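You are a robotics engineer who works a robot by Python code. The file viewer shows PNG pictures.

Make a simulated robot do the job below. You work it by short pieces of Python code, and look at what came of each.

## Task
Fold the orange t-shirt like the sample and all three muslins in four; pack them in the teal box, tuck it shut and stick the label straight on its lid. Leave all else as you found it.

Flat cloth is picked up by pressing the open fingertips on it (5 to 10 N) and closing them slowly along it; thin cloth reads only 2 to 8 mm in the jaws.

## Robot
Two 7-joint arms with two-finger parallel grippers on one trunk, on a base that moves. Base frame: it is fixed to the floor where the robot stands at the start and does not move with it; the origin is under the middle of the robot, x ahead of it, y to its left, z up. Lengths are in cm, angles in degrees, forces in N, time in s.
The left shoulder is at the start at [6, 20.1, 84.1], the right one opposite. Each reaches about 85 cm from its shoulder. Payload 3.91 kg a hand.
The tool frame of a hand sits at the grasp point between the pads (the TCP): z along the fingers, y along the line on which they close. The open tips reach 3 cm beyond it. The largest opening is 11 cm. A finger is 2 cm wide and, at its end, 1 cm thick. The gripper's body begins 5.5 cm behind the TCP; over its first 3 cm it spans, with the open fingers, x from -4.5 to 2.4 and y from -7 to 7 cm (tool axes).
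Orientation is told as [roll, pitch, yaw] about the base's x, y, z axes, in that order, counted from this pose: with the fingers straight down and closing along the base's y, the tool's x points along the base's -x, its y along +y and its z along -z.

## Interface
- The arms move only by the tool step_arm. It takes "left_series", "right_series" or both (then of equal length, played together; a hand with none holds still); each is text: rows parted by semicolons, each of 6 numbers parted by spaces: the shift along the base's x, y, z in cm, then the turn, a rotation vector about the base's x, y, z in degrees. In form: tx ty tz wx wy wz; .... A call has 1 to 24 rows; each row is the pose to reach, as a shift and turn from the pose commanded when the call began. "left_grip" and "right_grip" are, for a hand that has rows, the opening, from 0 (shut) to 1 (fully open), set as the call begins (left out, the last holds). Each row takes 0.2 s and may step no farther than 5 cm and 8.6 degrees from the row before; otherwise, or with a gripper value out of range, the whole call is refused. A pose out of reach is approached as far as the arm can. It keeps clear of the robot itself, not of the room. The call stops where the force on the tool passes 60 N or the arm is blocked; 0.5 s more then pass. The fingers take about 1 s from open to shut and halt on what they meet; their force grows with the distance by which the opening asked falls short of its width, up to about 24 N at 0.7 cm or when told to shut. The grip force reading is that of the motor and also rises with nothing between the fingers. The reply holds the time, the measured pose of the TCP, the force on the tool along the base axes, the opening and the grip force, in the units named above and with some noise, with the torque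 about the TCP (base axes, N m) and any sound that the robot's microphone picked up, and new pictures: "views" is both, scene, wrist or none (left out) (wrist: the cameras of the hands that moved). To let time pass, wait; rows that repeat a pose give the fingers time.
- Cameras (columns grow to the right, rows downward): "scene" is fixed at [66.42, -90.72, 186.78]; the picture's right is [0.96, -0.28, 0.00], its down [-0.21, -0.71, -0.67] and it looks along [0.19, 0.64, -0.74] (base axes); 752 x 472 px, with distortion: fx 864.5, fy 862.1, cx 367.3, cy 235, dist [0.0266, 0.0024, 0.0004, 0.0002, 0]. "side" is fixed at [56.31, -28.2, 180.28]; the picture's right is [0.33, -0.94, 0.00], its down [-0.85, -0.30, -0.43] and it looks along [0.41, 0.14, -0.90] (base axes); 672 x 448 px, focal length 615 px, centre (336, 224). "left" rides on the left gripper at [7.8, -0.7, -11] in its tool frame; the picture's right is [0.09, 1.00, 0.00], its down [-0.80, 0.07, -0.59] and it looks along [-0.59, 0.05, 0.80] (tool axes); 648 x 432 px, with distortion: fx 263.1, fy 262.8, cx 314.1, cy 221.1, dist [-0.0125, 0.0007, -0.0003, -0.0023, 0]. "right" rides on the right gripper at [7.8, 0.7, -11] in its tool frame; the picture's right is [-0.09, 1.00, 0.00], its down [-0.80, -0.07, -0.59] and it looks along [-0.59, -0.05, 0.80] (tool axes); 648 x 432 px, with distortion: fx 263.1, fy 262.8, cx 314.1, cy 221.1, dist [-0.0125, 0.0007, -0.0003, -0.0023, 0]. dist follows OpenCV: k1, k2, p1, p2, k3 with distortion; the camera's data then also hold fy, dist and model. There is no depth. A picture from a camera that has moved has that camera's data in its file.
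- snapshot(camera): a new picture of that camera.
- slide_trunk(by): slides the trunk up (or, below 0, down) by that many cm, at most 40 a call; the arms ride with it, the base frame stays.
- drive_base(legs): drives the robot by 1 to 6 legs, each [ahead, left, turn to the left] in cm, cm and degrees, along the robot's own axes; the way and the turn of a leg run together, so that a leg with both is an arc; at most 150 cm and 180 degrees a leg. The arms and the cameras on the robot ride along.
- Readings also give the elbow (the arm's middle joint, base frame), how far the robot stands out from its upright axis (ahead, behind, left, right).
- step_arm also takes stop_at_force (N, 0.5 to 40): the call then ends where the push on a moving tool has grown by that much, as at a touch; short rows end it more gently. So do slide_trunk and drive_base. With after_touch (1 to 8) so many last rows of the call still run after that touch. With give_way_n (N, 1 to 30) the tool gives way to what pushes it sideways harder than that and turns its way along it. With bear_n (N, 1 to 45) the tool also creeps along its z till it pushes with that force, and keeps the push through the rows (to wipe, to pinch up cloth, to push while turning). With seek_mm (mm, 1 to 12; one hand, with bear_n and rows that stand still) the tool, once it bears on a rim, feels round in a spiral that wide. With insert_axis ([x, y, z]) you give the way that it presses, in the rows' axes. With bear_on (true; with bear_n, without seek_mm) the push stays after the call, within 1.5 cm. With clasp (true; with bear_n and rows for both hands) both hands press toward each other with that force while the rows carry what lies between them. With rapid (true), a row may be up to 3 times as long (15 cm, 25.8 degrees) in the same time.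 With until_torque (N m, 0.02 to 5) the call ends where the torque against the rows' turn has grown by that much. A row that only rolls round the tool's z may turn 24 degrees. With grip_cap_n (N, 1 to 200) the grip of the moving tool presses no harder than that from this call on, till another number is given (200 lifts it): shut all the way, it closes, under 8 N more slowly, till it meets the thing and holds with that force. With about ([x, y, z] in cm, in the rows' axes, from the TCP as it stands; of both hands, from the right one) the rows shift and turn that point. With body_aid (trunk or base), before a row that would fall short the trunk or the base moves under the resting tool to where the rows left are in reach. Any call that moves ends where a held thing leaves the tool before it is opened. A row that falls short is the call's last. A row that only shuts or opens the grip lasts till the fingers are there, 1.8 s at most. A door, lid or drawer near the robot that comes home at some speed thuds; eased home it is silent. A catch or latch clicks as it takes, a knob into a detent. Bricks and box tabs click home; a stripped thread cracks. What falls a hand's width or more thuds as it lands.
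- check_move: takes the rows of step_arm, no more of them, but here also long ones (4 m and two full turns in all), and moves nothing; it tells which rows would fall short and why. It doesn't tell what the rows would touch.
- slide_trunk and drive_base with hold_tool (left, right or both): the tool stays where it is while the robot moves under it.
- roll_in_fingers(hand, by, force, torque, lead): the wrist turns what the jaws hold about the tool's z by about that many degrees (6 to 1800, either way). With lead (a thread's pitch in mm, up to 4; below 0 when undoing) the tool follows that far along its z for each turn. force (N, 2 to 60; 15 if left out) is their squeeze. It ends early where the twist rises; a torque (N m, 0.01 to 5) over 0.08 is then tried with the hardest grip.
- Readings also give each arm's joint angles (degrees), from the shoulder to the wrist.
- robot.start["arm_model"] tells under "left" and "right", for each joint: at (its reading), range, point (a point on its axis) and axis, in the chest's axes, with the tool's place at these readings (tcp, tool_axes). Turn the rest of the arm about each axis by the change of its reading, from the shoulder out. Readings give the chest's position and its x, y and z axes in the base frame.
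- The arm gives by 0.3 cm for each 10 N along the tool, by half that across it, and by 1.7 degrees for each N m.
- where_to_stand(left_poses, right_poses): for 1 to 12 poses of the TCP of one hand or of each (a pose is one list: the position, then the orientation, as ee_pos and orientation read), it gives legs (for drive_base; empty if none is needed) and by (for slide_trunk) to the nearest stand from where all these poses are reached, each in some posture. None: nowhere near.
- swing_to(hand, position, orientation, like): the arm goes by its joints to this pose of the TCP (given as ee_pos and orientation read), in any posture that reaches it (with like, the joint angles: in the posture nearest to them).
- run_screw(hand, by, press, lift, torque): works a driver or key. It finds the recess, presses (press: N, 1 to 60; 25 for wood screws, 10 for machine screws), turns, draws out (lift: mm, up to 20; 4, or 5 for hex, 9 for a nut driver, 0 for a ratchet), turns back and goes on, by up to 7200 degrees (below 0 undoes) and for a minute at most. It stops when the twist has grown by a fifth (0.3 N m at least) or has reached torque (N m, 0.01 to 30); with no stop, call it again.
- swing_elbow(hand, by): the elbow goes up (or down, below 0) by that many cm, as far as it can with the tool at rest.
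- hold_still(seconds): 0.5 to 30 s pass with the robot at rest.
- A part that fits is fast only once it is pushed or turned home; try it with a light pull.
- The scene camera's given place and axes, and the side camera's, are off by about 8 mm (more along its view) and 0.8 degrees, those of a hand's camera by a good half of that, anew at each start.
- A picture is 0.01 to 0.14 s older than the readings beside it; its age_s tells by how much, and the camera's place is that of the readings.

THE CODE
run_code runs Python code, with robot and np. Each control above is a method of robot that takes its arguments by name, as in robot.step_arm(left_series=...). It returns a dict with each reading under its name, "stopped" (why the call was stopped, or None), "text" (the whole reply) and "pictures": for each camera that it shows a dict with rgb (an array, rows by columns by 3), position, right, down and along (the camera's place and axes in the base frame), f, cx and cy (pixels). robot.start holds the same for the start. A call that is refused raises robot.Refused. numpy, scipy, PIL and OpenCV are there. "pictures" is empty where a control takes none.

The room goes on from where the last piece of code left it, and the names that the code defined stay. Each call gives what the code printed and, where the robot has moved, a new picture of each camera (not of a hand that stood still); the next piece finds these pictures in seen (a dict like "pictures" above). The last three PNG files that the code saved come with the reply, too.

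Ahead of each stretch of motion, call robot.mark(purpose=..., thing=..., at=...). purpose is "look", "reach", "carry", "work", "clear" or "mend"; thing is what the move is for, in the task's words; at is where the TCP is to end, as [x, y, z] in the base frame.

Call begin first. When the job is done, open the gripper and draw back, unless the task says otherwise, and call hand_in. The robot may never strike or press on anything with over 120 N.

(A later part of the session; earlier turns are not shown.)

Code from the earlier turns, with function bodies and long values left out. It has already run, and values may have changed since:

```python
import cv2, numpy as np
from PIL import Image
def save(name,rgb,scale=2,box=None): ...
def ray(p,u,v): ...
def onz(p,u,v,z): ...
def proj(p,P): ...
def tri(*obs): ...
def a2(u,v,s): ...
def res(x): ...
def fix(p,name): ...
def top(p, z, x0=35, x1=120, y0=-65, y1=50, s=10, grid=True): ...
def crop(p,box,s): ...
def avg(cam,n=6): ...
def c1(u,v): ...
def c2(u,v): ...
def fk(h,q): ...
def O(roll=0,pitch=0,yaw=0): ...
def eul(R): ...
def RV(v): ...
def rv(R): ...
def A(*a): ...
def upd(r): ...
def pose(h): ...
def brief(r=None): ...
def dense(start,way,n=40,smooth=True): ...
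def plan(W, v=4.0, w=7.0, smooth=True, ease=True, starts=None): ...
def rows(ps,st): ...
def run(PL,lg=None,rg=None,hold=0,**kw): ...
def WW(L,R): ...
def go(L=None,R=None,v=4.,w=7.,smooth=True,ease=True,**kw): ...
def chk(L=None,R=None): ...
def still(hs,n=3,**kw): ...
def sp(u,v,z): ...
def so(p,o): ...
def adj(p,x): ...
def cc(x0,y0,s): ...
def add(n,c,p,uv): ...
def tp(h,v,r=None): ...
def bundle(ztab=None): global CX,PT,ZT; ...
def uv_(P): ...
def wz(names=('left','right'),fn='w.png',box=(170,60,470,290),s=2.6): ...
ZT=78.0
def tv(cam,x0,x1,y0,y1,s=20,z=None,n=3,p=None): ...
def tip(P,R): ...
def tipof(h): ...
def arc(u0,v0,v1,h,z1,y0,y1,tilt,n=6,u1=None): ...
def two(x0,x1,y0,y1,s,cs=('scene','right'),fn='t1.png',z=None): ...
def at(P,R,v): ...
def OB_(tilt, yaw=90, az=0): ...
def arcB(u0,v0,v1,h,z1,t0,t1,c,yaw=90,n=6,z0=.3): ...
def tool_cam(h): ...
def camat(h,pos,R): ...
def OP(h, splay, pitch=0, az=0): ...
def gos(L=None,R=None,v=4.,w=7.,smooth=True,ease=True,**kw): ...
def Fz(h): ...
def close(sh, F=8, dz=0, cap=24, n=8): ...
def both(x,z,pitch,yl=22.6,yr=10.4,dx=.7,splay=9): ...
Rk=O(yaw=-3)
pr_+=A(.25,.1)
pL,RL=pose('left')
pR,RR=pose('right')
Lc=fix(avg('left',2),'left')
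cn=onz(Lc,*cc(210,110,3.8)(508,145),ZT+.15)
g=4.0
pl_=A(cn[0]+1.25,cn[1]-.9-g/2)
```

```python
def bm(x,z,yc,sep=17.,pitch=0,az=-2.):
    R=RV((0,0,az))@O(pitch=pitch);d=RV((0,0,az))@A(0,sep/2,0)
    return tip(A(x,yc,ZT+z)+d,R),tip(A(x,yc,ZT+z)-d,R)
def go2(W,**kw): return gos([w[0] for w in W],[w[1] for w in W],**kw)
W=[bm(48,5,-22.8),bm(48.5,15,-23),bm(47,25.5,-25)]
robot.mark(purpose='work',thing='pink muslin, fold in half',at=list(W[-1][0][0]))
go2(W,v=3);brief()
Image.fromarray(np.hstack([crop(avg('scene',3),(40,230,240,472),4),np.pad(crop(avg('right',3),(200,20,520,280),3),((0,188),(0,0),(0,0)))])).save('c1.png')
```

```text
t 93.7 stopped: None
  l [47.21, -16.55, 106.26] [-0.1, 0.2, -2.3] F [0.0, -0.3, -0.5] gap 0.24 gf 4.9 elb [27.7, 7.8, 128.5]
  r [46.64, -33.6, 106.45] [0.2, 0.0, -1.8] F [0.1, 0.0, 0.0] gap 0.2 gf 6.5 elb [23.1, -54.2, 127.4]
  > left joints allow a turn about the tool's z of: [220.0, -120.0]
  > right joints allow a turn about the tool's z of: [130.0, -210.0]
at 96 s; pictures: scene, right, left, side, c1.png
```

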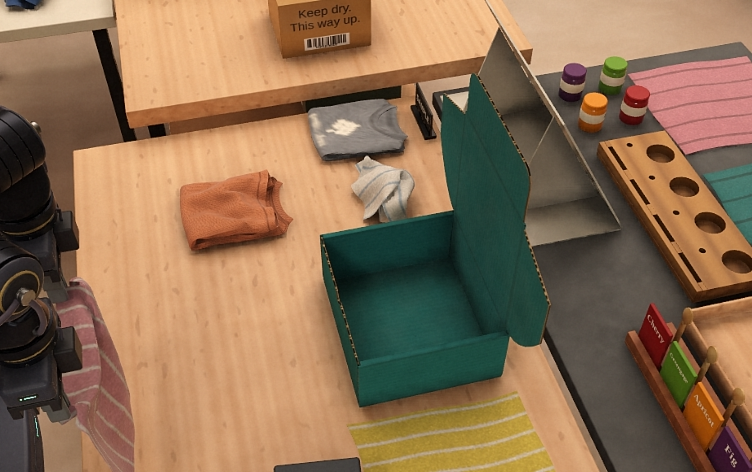

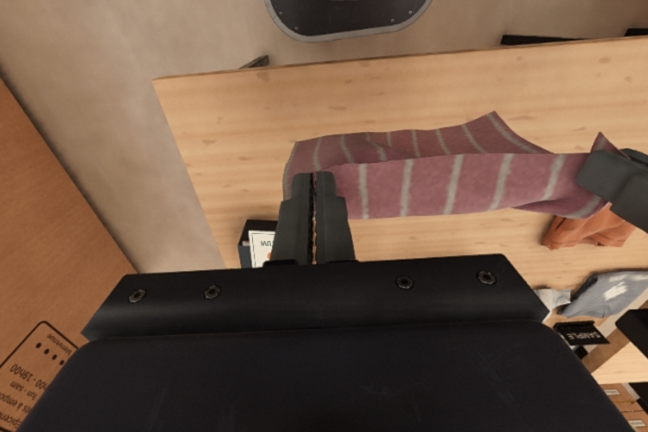

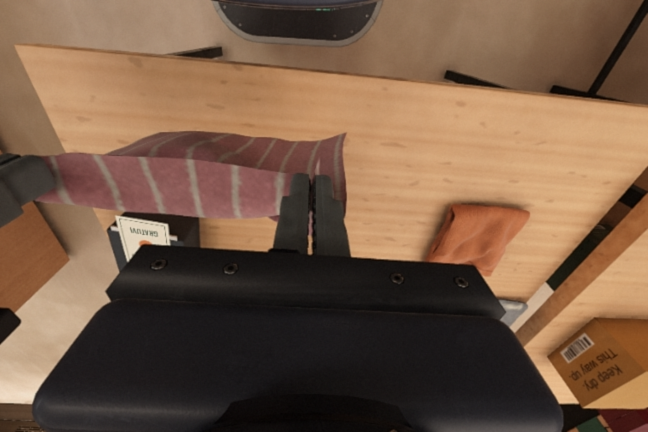

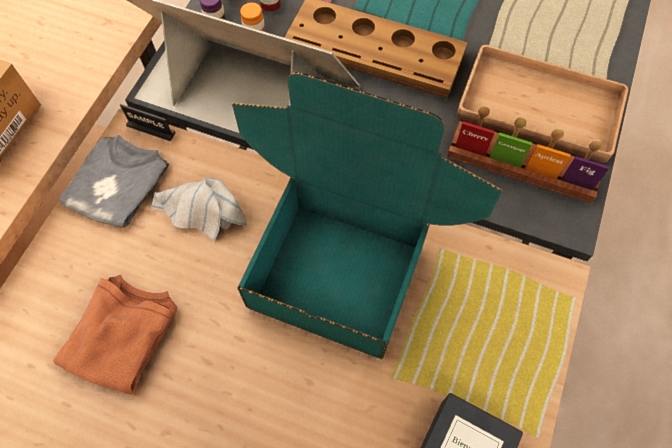

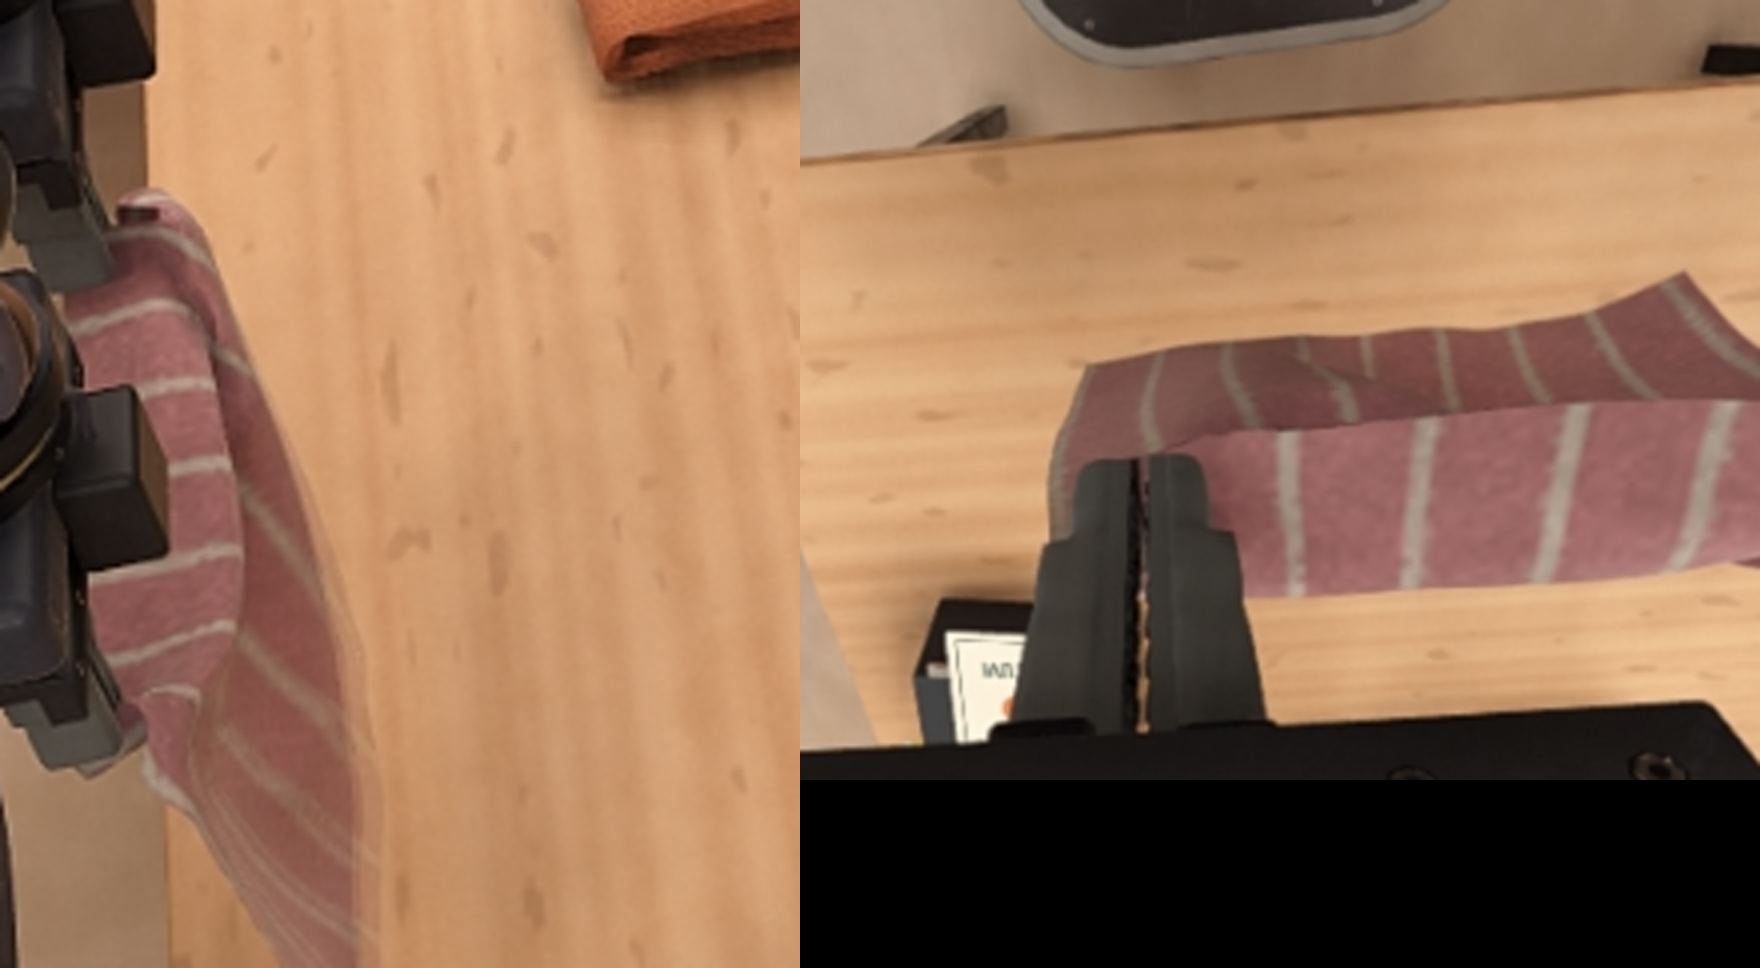

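```python
W=[bm(45.2,24,-23.5),bm(46.8,21.8,-23),bm(51,18,-23),bm(55.5,13.8,-23),bm(57.3,10.5,-23),bm(54.5,7.2,-23)]
robot.mark(purpose='work',thing='pink muslin, fold in half',at=list(W[-1][0][0]))
go2(W,v=2);brief()
two(42,68,-40,-6,22,cs=('left','right'),z=ZT+.15)
```

```text
t 98.8 stopped: None
  l [54.92, -14.51, 88.11] [-0.1, 0.3, -1.8] F [-0.1, -0.1, -0.4] gap 0.24 gf 5.2 elb [36.9, 2.8, 127.4]
  r [54.28, -31.41, 88.14] [0.2, 0.0, -1.9] F [0.3, -0.2, 0.2] gap 0.2 gf 6.4 elb [36.2, -49.1, 127.2]
  > left joints allow a turn about the tool's z of: [250.0, -200.0]
  > right joints allow a turn about the tool's z of: [210.0, -260.0]
at 99 s; pictures: scene, right, left, side, t1.png
```

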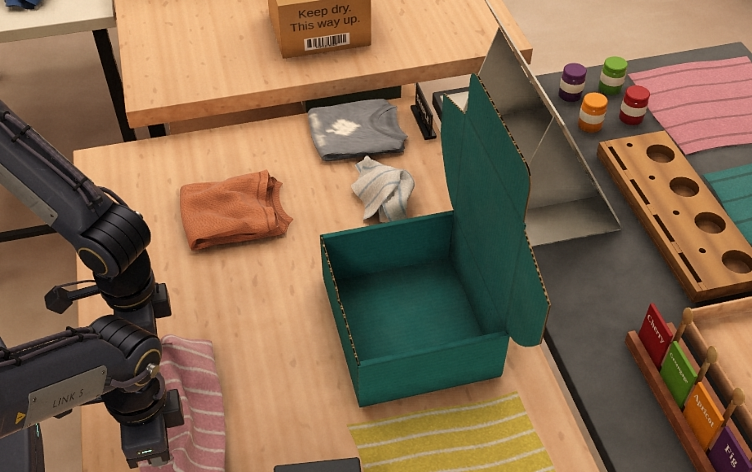

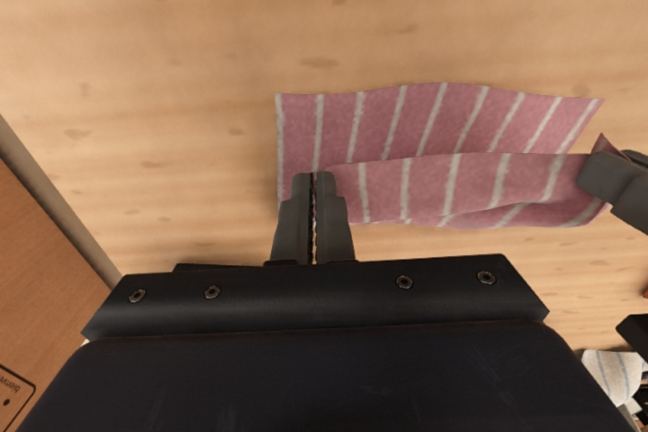

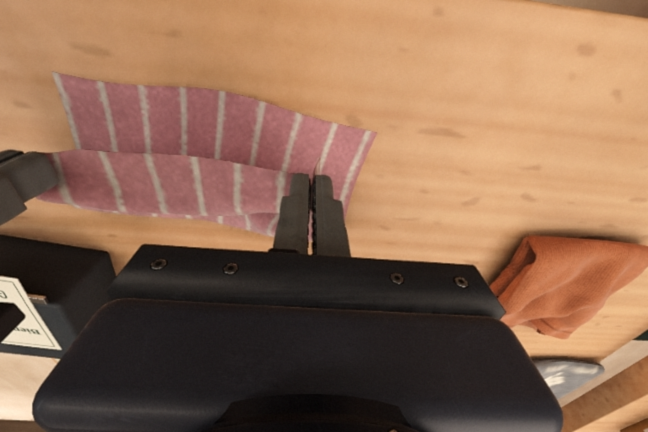

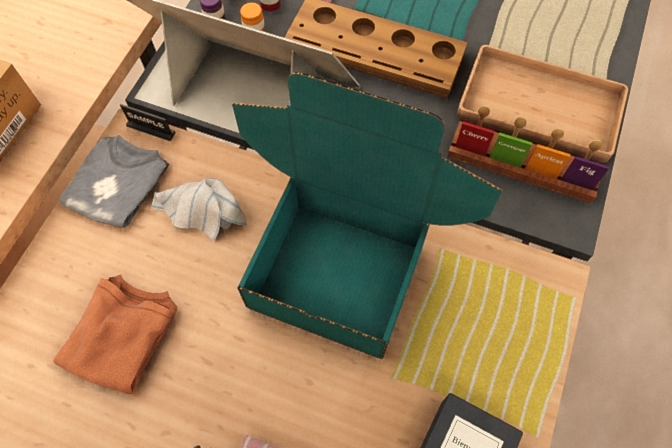

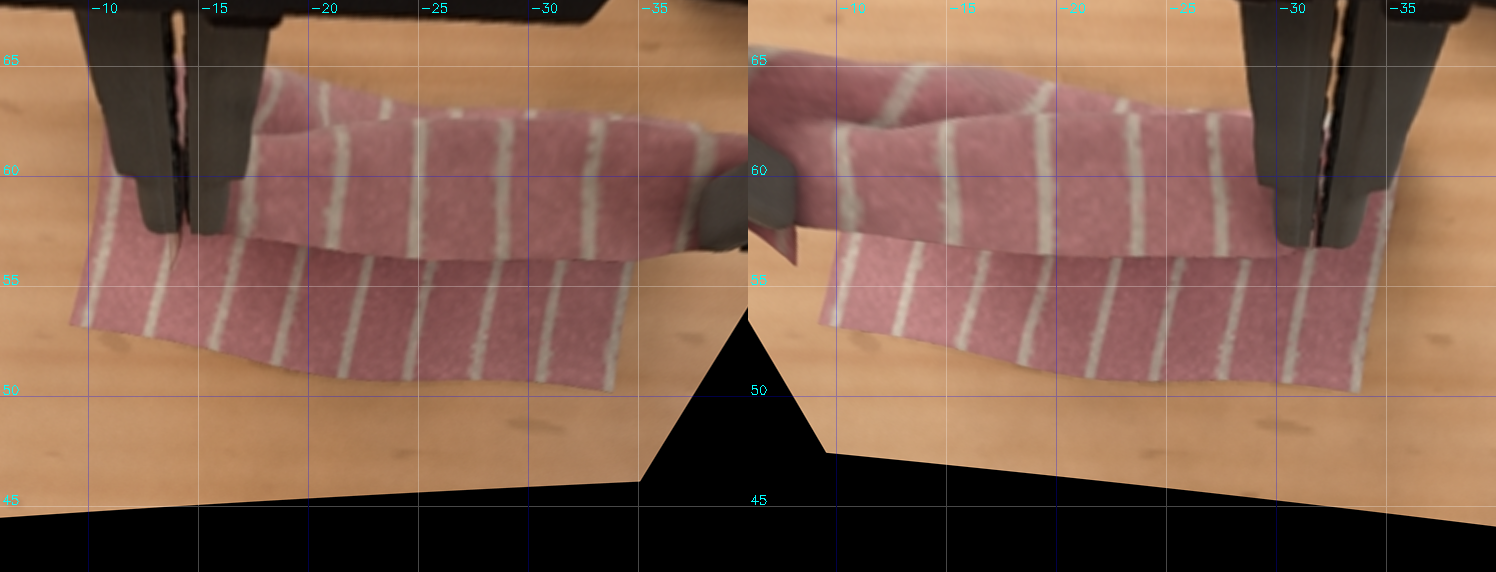

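```python
W=[bm(52.9,3.5,-22.5,16.9,0,-6),bm(52.6,0.7,-22.3,16.9,0,-6.8)]
robot.mark(purpose='work',thing='pink muslin, fold in half',at=list(W[-1][0][0]))
go2(W,v=1.5)
robot.mark(purpose='clear',thing='pink muslin',at=[53.8,-12,88])
go2([bm(52.6,.8,-22.3,20,0,-6.8)],v=1,lg=5,rg=5,hold=1)
go2([bm(52.6,3,-22.3,20.5,0,-6.8),bm(53,8,-22.3,21,0,-6.8)],v=2.5);brief()
two(44,70,-40,-6,22,cs=('left','right'),z=ZT+.3)
```

```text
t 103.1 stopped: None
  l [54.22, -11.84, 88.96] [0.1, 0.0, -6.7] F [-0.1, -0.1, -0.3] gap 5.01 gf 0.1 elb [35.0, 4.7, 127.8]
  r [51.77, -32.76, 88.93] [0.1, 0.0, -6.6] F [0.1, -0.3, -0.1] gap 4.97 gf 0.0 elb [33.3, -50.2, 127.8]
  > left joints allow a turn about the tool's z of: [250.0, -220.0]
  > right joints allow a turn about the tool's z of: [130.0, -270.0]
at 103 s; pictures: scene, right, left, side, t1.png
```

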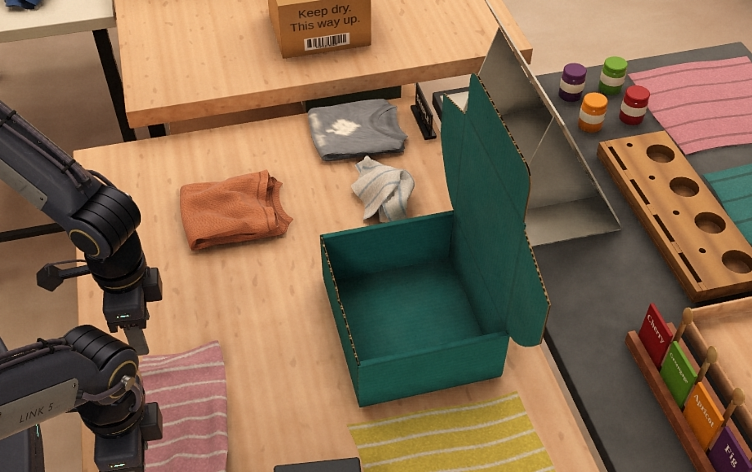

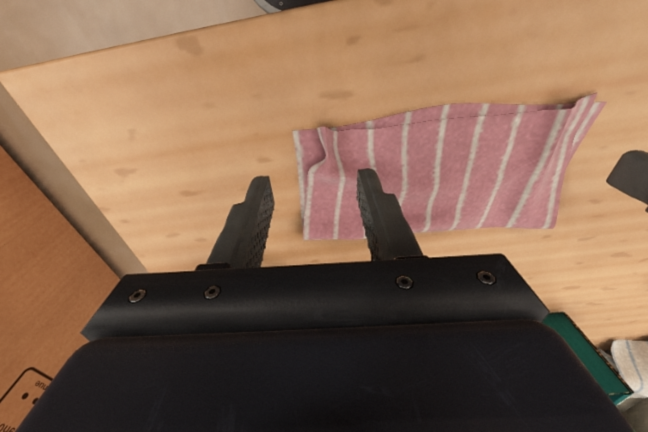

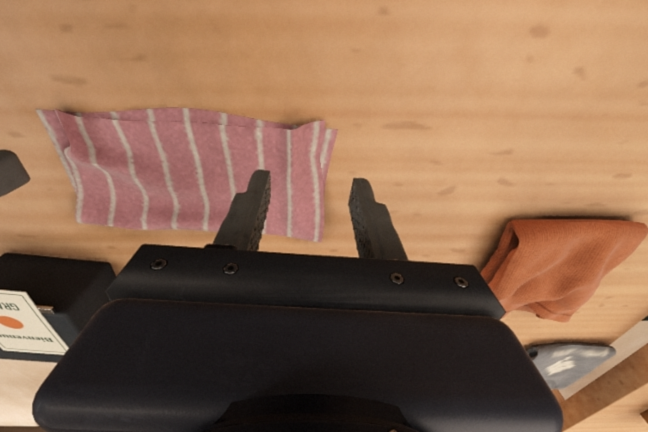

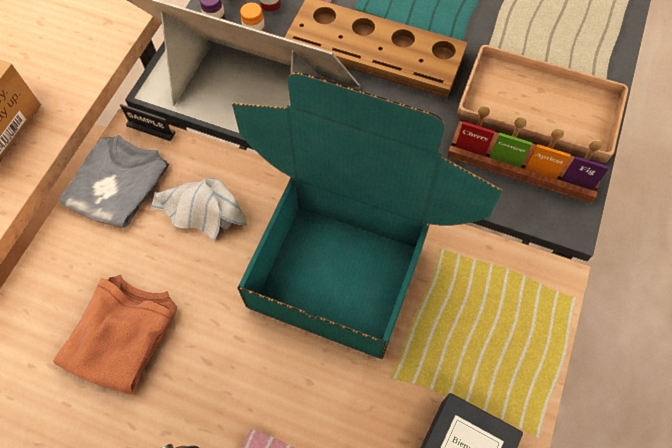

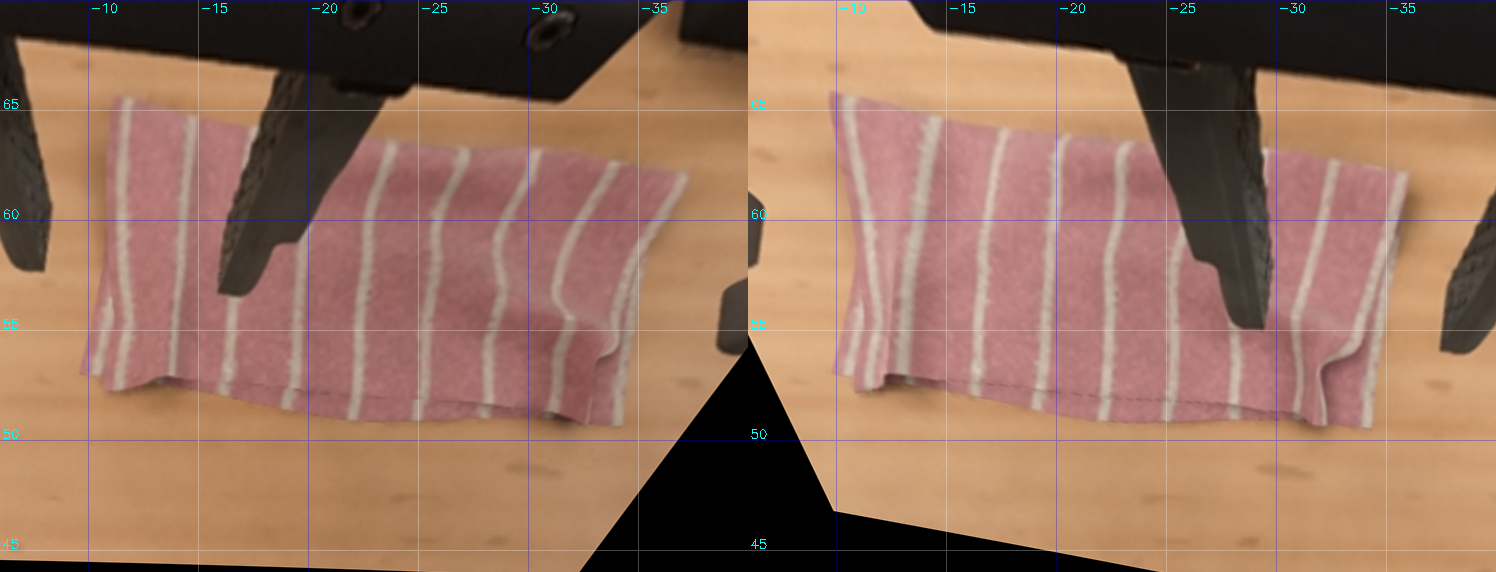

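```python
def foldR(d,tilt):
    # fingers lean along d by tilt (deg); closing across d; camera on the side that d comes from
    az=np.degrees(np.arctan2(d[1],d[0]));return RV((0,0,az))@O(pitch=-tilt)
def foldpath(P0,P1,t0,t1,hm,e0,e1,h,z1,n=6):
    d=(P1-P0)/np.linalg.norm(P1-P0);a=P0+d*e0;b=P1-d*e1;out=[]
    for k in range(1,n+1):
        s=k/n;cs=(1-np.cos(np.pi*s))/2
        out.append(at(np.r_[a+(b-a)*cs,ZT+.4+h*np.sin(np.pi*s)+(z1-.4)*cs],foldR(d,t0+(t1-t0)*s),hm))
    return out
P0_=A(57.6,-10.6);P1_=A(54.9,-34.4);d=(P1_-P0_)/np.linalg.norm(P1_-P0_)
cH=(1,0,2.95);Rf=foldR(d,28);hm=(-.88,0,3.69)
Lw=[at(np.r_[P0_+d*1.4,ZT+6],foldR(d,24),cH),at(np.r_[P0_+d*1.4,ZT+1.6],Rf,cH)]
Rw=[(A(66,-50,100),O()),(A(76,-53,100),O(pitch=-10))]
Lf=foldpath(P0_,P1_,28,-52,hm,3.4,3.9,7.5,1.3)
r=chk(Lw+Lf,Rw+[Rw[-1]]*6)
```

```text
every row is in reach
at 103 s; pictures: scene, side
```

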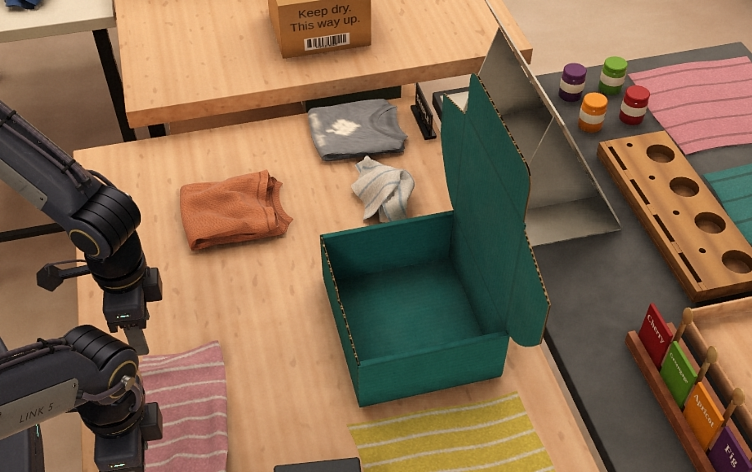

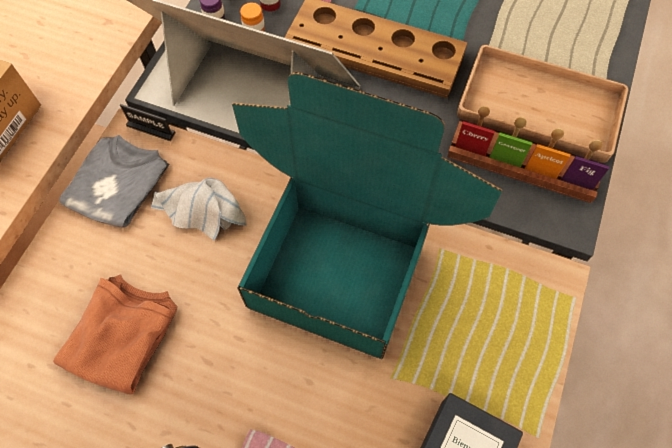

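```python
robot.mark(purpose='reach',thing='pink muslin, left end',at=list(Lw[-1][0]))
gos(Lw,Rw,lg=4.6,rg=4.0,w=8.2)
go(L=[at(np.r_[P0_+d*1.4,ZT+.6],Rf,cH),at(np.r_[P0_+d*1.4,ZT+.05],Rf,cH)],v=.7,hold=2);brief()
close({'left':(0,0)},F=8,n=9);brief()
p,R=pose('left')
robot.mark(purpose='work',thing='pink muslin, fold in four',at=list(Lf[-1][0]))
go(L=Lf[:1],v=1.5);brief();wz(('left',),box=(110,60,510,280),s=3)
```

```text
t 108.4 stopped: None
  l [57.49, -11.49, 81.3] [0.2, -28.2, -96.6] F [-0.6, -1.0, 4.6] gap 4.61 gf 0.6 elb [42.0, 13.0, 121.5]
  r [75.9, -53.0, 99.99] [0.2, -10.1, -0.1] F [0.4, -0.2, 0.0] gap 3.98 gf 0.1 elb [41.1, -52.3, 123.9]
  > left joints allow a turn about the tool's z of: [140.0, -320.0]
t 110.3 stopped: None
  l [57.5, -11.48, 81.28] [-0.1, -28.5, -96.5] F [-2.5, -0.9, 10.6] gap 0.36 gf 6.2 elb [42.1, 13.1, 121.3]
  r [75.89, -53.0, 100.01] [0.2, -10.2, -0.1] F [0.3, -0.3, 0.1] gap 3.98 gf 0.1 elb [41.1, -52.3, 123.9]
  > left joints allow a turn about the tool's z of: [140.0, -320.0]
t 111.6 stopped: None
  l [57.32, -13.31, 85.24] [0.2, -14.5, -96.6] F [-0.1, -0.4, -0.4] gap 0.22 gf 2.7 elb [39.7, 8.0, 125.0]
  r [75.92, -53.02, 100.0] [0.2, -10.1, -0.1] F [0.1, 0.0, 0.0] gap 3.98 gf 0.2 elb [41.1, -52.3, 123.9]
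  > left joints allow a turn about the tool's z of: [150.0, -310.0]
at 112 s; pictures: scene, right, left, side, w.png
```

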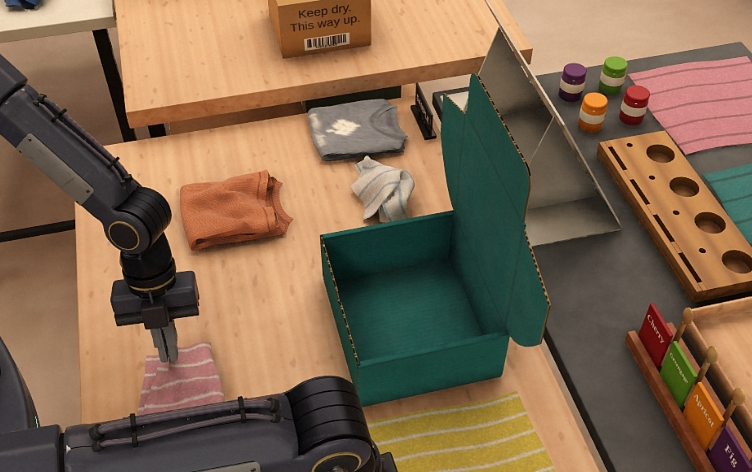

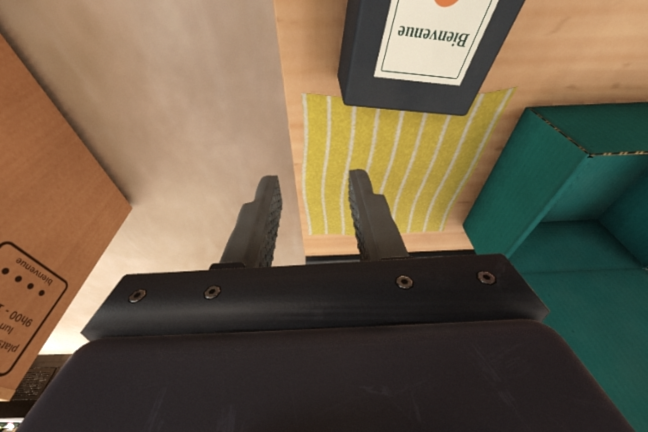

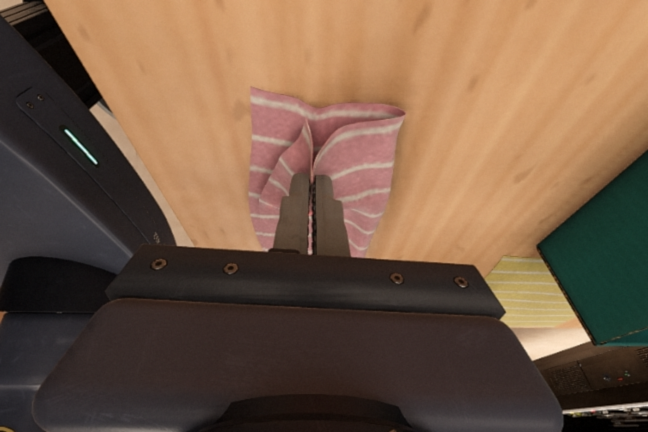

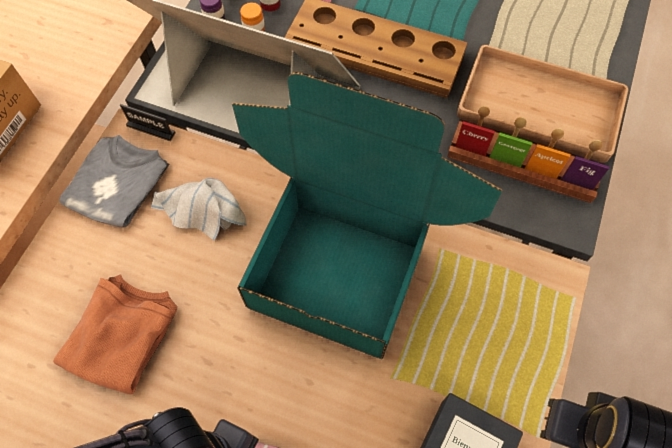

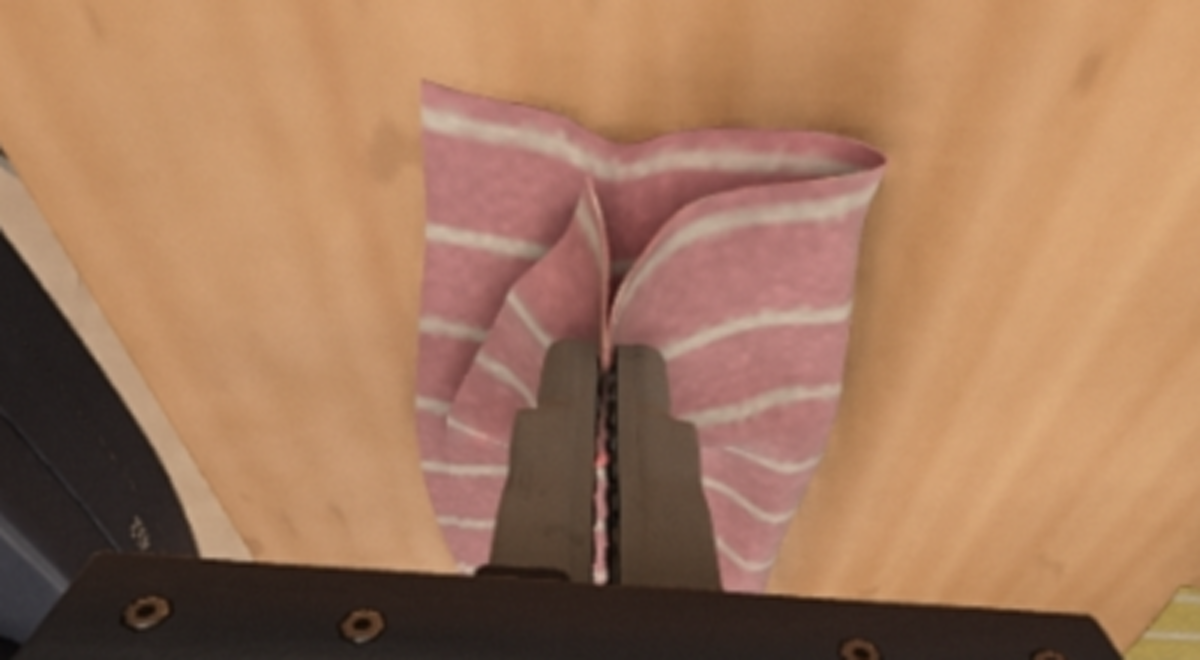

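```python
robot.mark(purpose='mend',thing='pink muslin, lay the top layer back',at=list(at(np.r_[P0_+d*1.4,ZT+.15],Rf,cH)[0]))
go(L=[at(np.r_[P0_+d*1.4,ZT+.8],Rf,cH),at(np.r_[P0_+d*1.4,ZT+.15],Rf,cH)],v=1.2,hold=1)
still(['left'],3,lg=5.2,grip_cap_n=200)
def edgeR(d,tilt,flip=False):
    # closing along d; fingers lean along d by tilt (outer finger lower). tool +y points against d (or along d with flip)
    az=np.degrees(np.arctan2(d[1],d[0]));return RV((0,0,az))@RV((0,-tilt,0))@O(yaw=(-90 if flip else 90))
Re=edgeR(d,4);print(eul(Re))
robot.mark(purpose='reach',thing='pink muslin, left end',at=[58,-12,84])
gos(L=[tip((57.6,-12,ZT+3),foldR(d,20)),tip((57.8,-11.5,ZT+3.5),Re)],w=8.2);brief()
two(48,68,-24,-4,36,cs=('left','scene'),z=ZT+.2)
```

```text
[-4.    0.   -6.47]
t 118.0 stopped: None
  l [57.72, -11.3, 84.23] [-3.7, 0.0, -6.4] F [-0.1, -0.1, -0.4] gap 5.22 gf 0.0 elb [38.7, 1.5, 126.8]
  r [75.91, -53.02, 99.99] [0.2, -10.1, -0.1] F [0.1, 0.1, 0.1] gap 3.98 gf 0.0 elb [41.1, -52.3, 123.9]
  > left joints allow a turn about the tool's z of: [240.0, -220.0]
at 118 s; pictures: scene, left, side, t1.png
```

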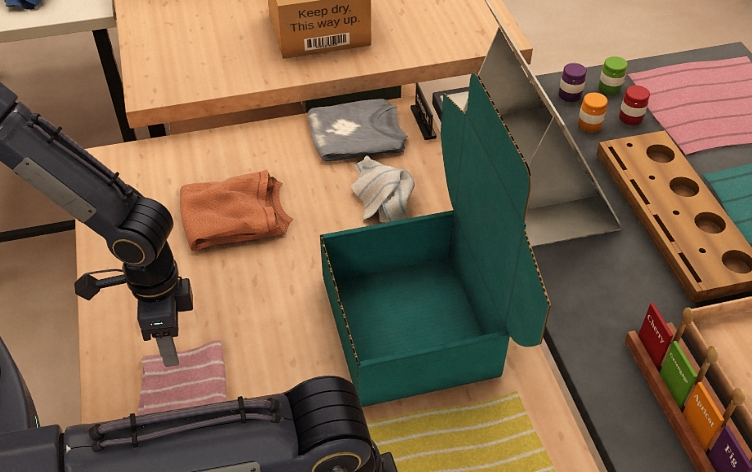

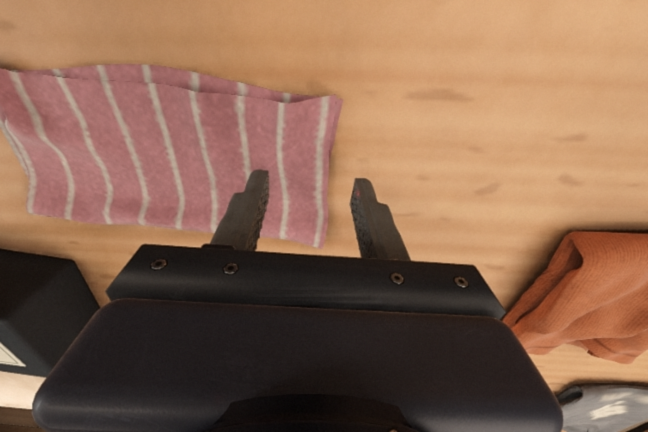

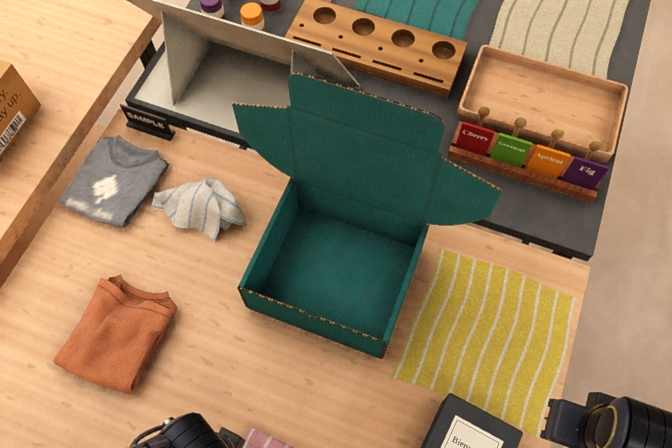

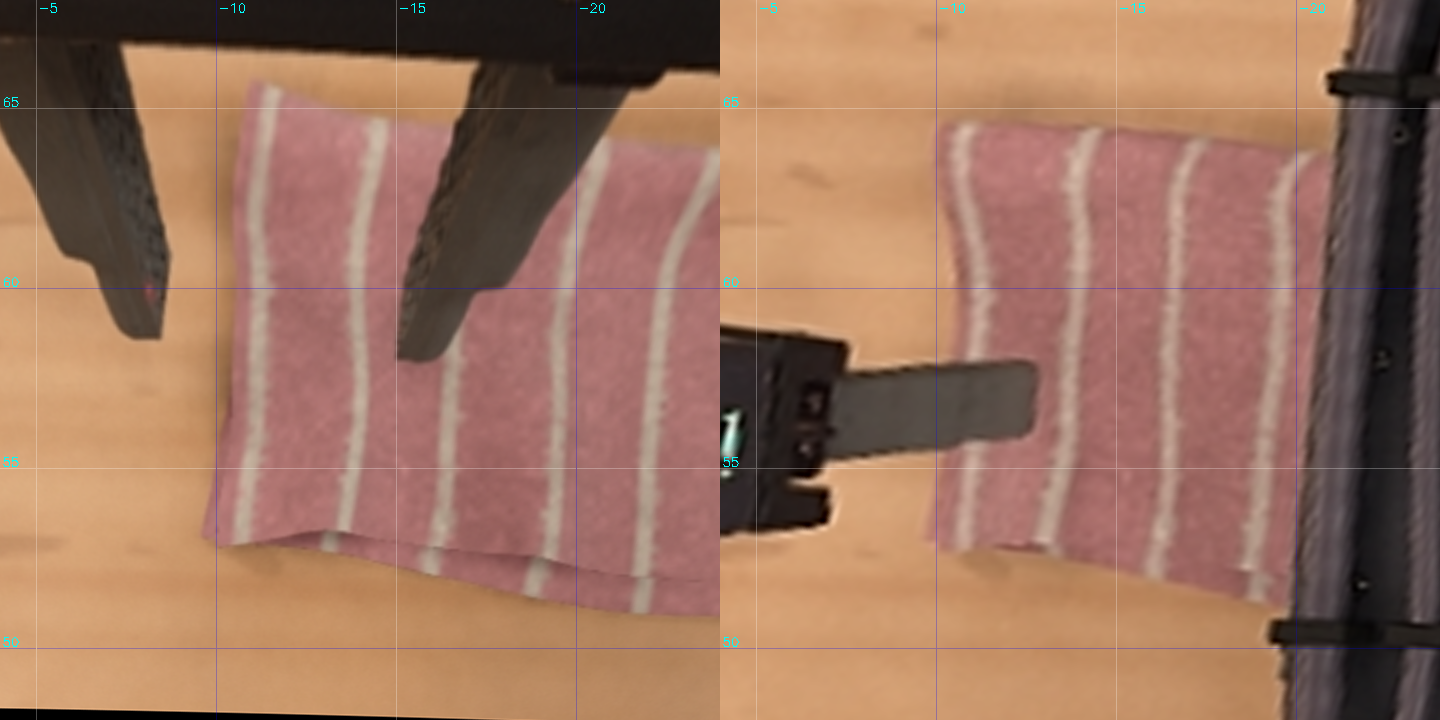

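```python
g=4.5;Re=edgeR(d,3);P0_=A(57.9,-10.45);c0=P0_+d*(g/2-.5)
robot.mark(purpose='reach',thing='pink muslin, left end, both layers',at=[*c0,81.1])
go(L=[tip(np.r_[c0,ZT+1.2],Re),tip(np.r_[c0,ZT+.5],Re),tip(np.r_[c0,ZT-.05],Re)],lg=g,v=.7,hold=2);brief()
close({'left':d*1.9},F=8,n=9);brief();wz(('left',),box=(210,90,410,260),s=4)
```

```text
t 119.6 stopped: None
  l [57.74, -12.11, 81.17] [-2.9, 0.0, -6.4] F [-1.1, 0.2, 7.3] gap 4.52 gf 0.0 elb [41.0, -0.4, 125.8]
  r [75.9, -53.04, 99.97] [0.2, -10.1, -0.1] F [0.1, -0.1, 0.2] gap 3.98 gf 0.0 elb [41.1, -52.3, 123.9]
  > left joints allow a turn about the tool's z of: [230.0, -220.0]
t 121.5 stopped: None
  l [57.56, -14.01, 81.14] [-3.2, -0.1, -6.5] F [1.1, 0.9, 7.5] gap 0.62 gf 8.6 elb [41.2, -1.4, 125.7]
  r [75.91, -53.05, 99.98] [0.2, -10.1, -0.1] F [0.2, -0.1, 0.0] gap 3.98 gf 0.0 elb [41.1, -52.4, 123.89]
  > left joints allow a turn about the tool's z of: [240.0, -210.0]
at 122 s; pictures: scene, left, side, w.png
```

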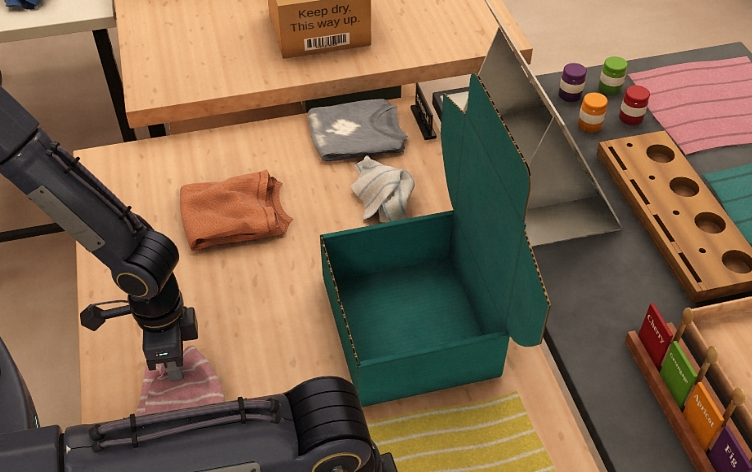

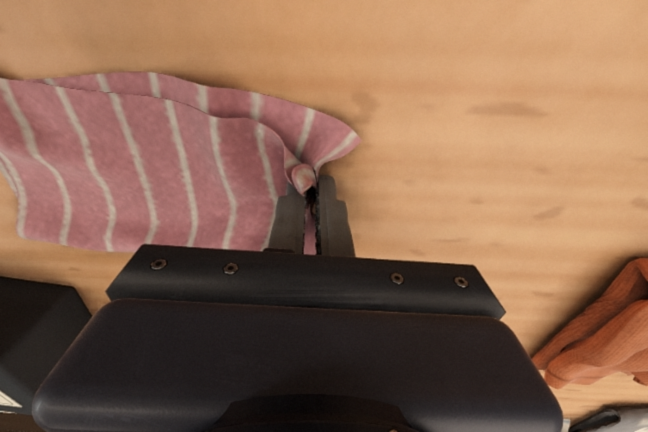

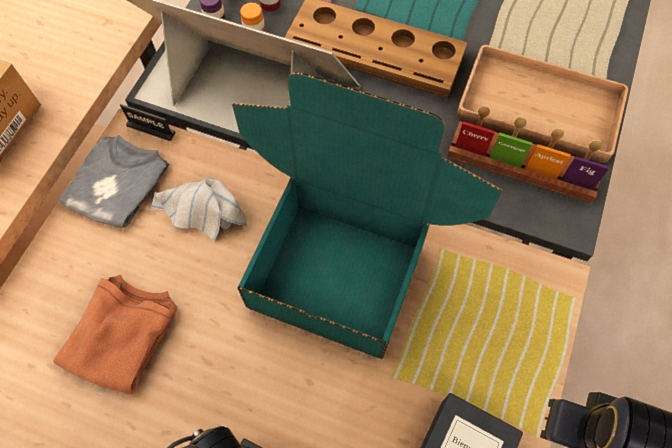

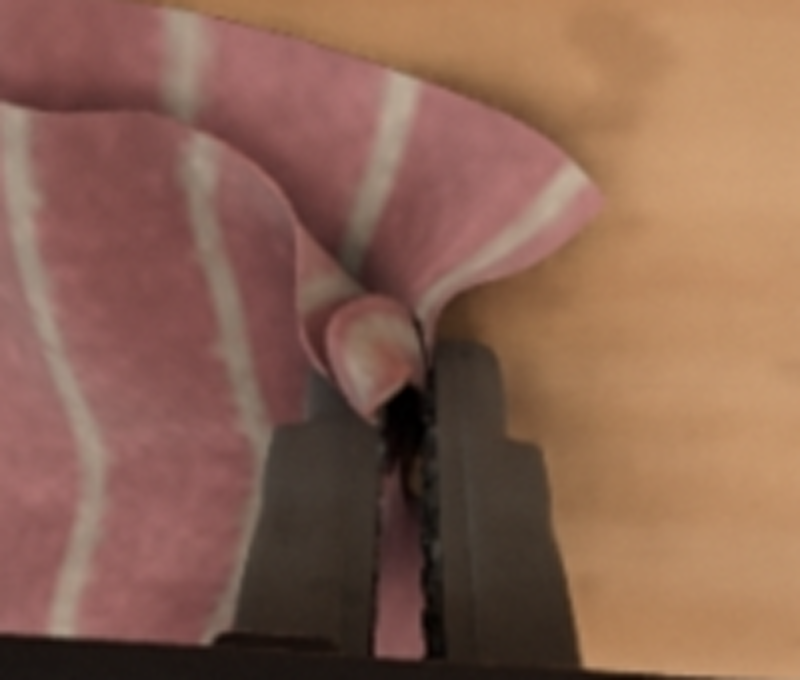

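```python
def edgepath(a,b,d,t0,t1,h,z1,n=6,flip=False,z0=.3):
    out=[]
    for k in range(1,n+1):
        s=k/n;cs=(1-np.cos(np.pi*s))/2
        out.append(tip(np.r_[a+(b-a)*cs,ZT+z0+h*np.sin(np.pi*s)+(z1-z0)*cs],edgeR(d,t0+(t1-t0)*s,flip)))
    return out
P1_=A(55.3,-34.7);a=tipof('left')[:2]
Lf=edgepath(a,P1_-d*4.1,d,3,-46,6.8,1.5)
robot.mark(purpose='work',thing='pink muslin, fold in four',at=list(Lf[-1][0]))
gos(L=Lf[:2],v=1.8,lg=0,grip_cap_n=200);brief();wz(('left',),box=(110,60,510,280),s=3)
```

```text
t 123.3 stopped: None
  l [56.95, -19.0, 87.11] [13.2, -0.1, -6.5] F [0.0, 0.4, 0.0] gap 0.27 gf 23.6 elb [38.0, -7.4, 126.7]
  r [75.91, -53.06, 99.98] [0.2, -10.1, -0.1] F [0.2, -0.2, 0.3] gap 3.98 gf 0.2 elb [41.1, -52.3, 123.9]
  > left joints allow a turn about the tool's z of: [240.0, -190.0]
at 123 s; pictures: scene, left, side, w.png
```

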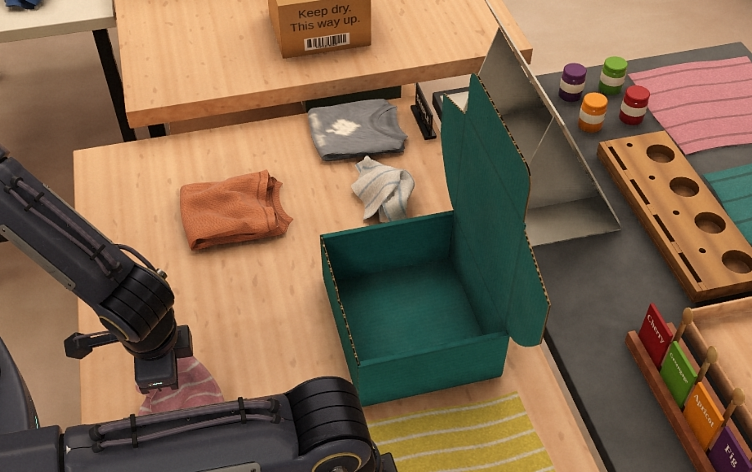

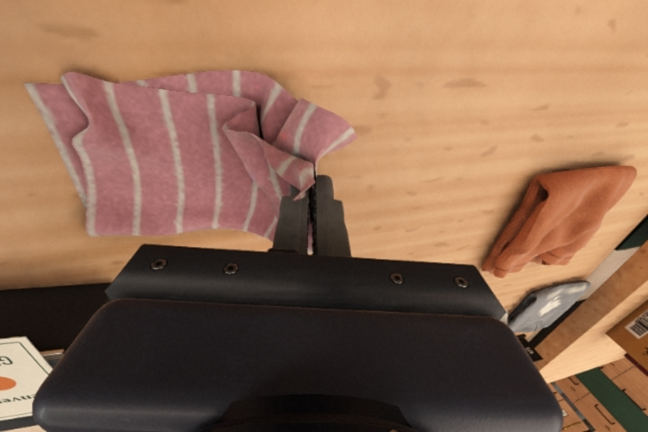

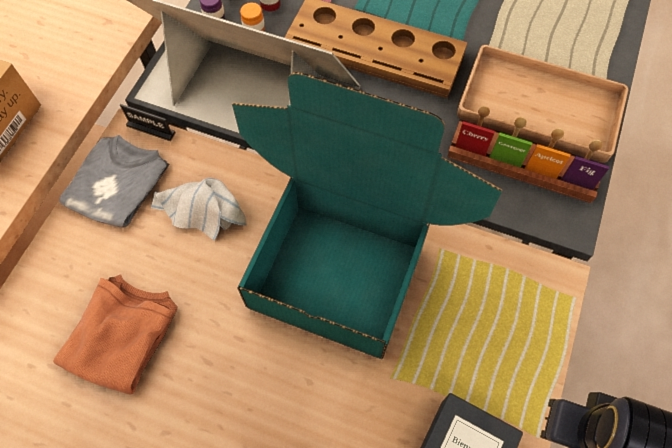

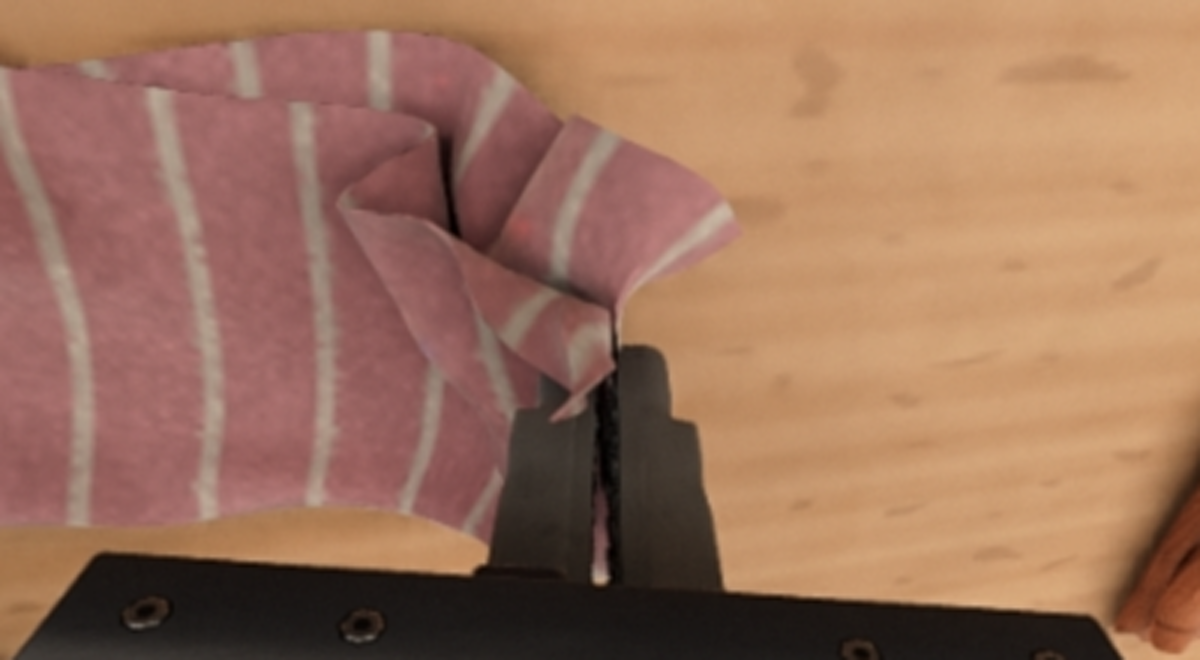

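```python
gos(L=Lf[2:],v=1.8);brief();wz(('left',),box=(110,20,510,280),s=3)
```

```text
t 126.4 stopped: None
  l [55.59, -32.74, 81.54] [46.2, 0.3, -6.3] F [-0.4, 1.5, 1.7] gap 0.28 gf 24.0 elb [38.7, -26.8, 113.8]
  r [75.91, -53.08, 99.97] [0.2, -10.1, -0.1] F [0.3, -0.2, 0.2] gap 3.98 gf 0.1 elb [41.1, -52.3, 123.9]
  > left joints allow a turn about the tool's z of: [250.0, -140.0]
at 126 s; pictures: scene, left, side, w.png
```

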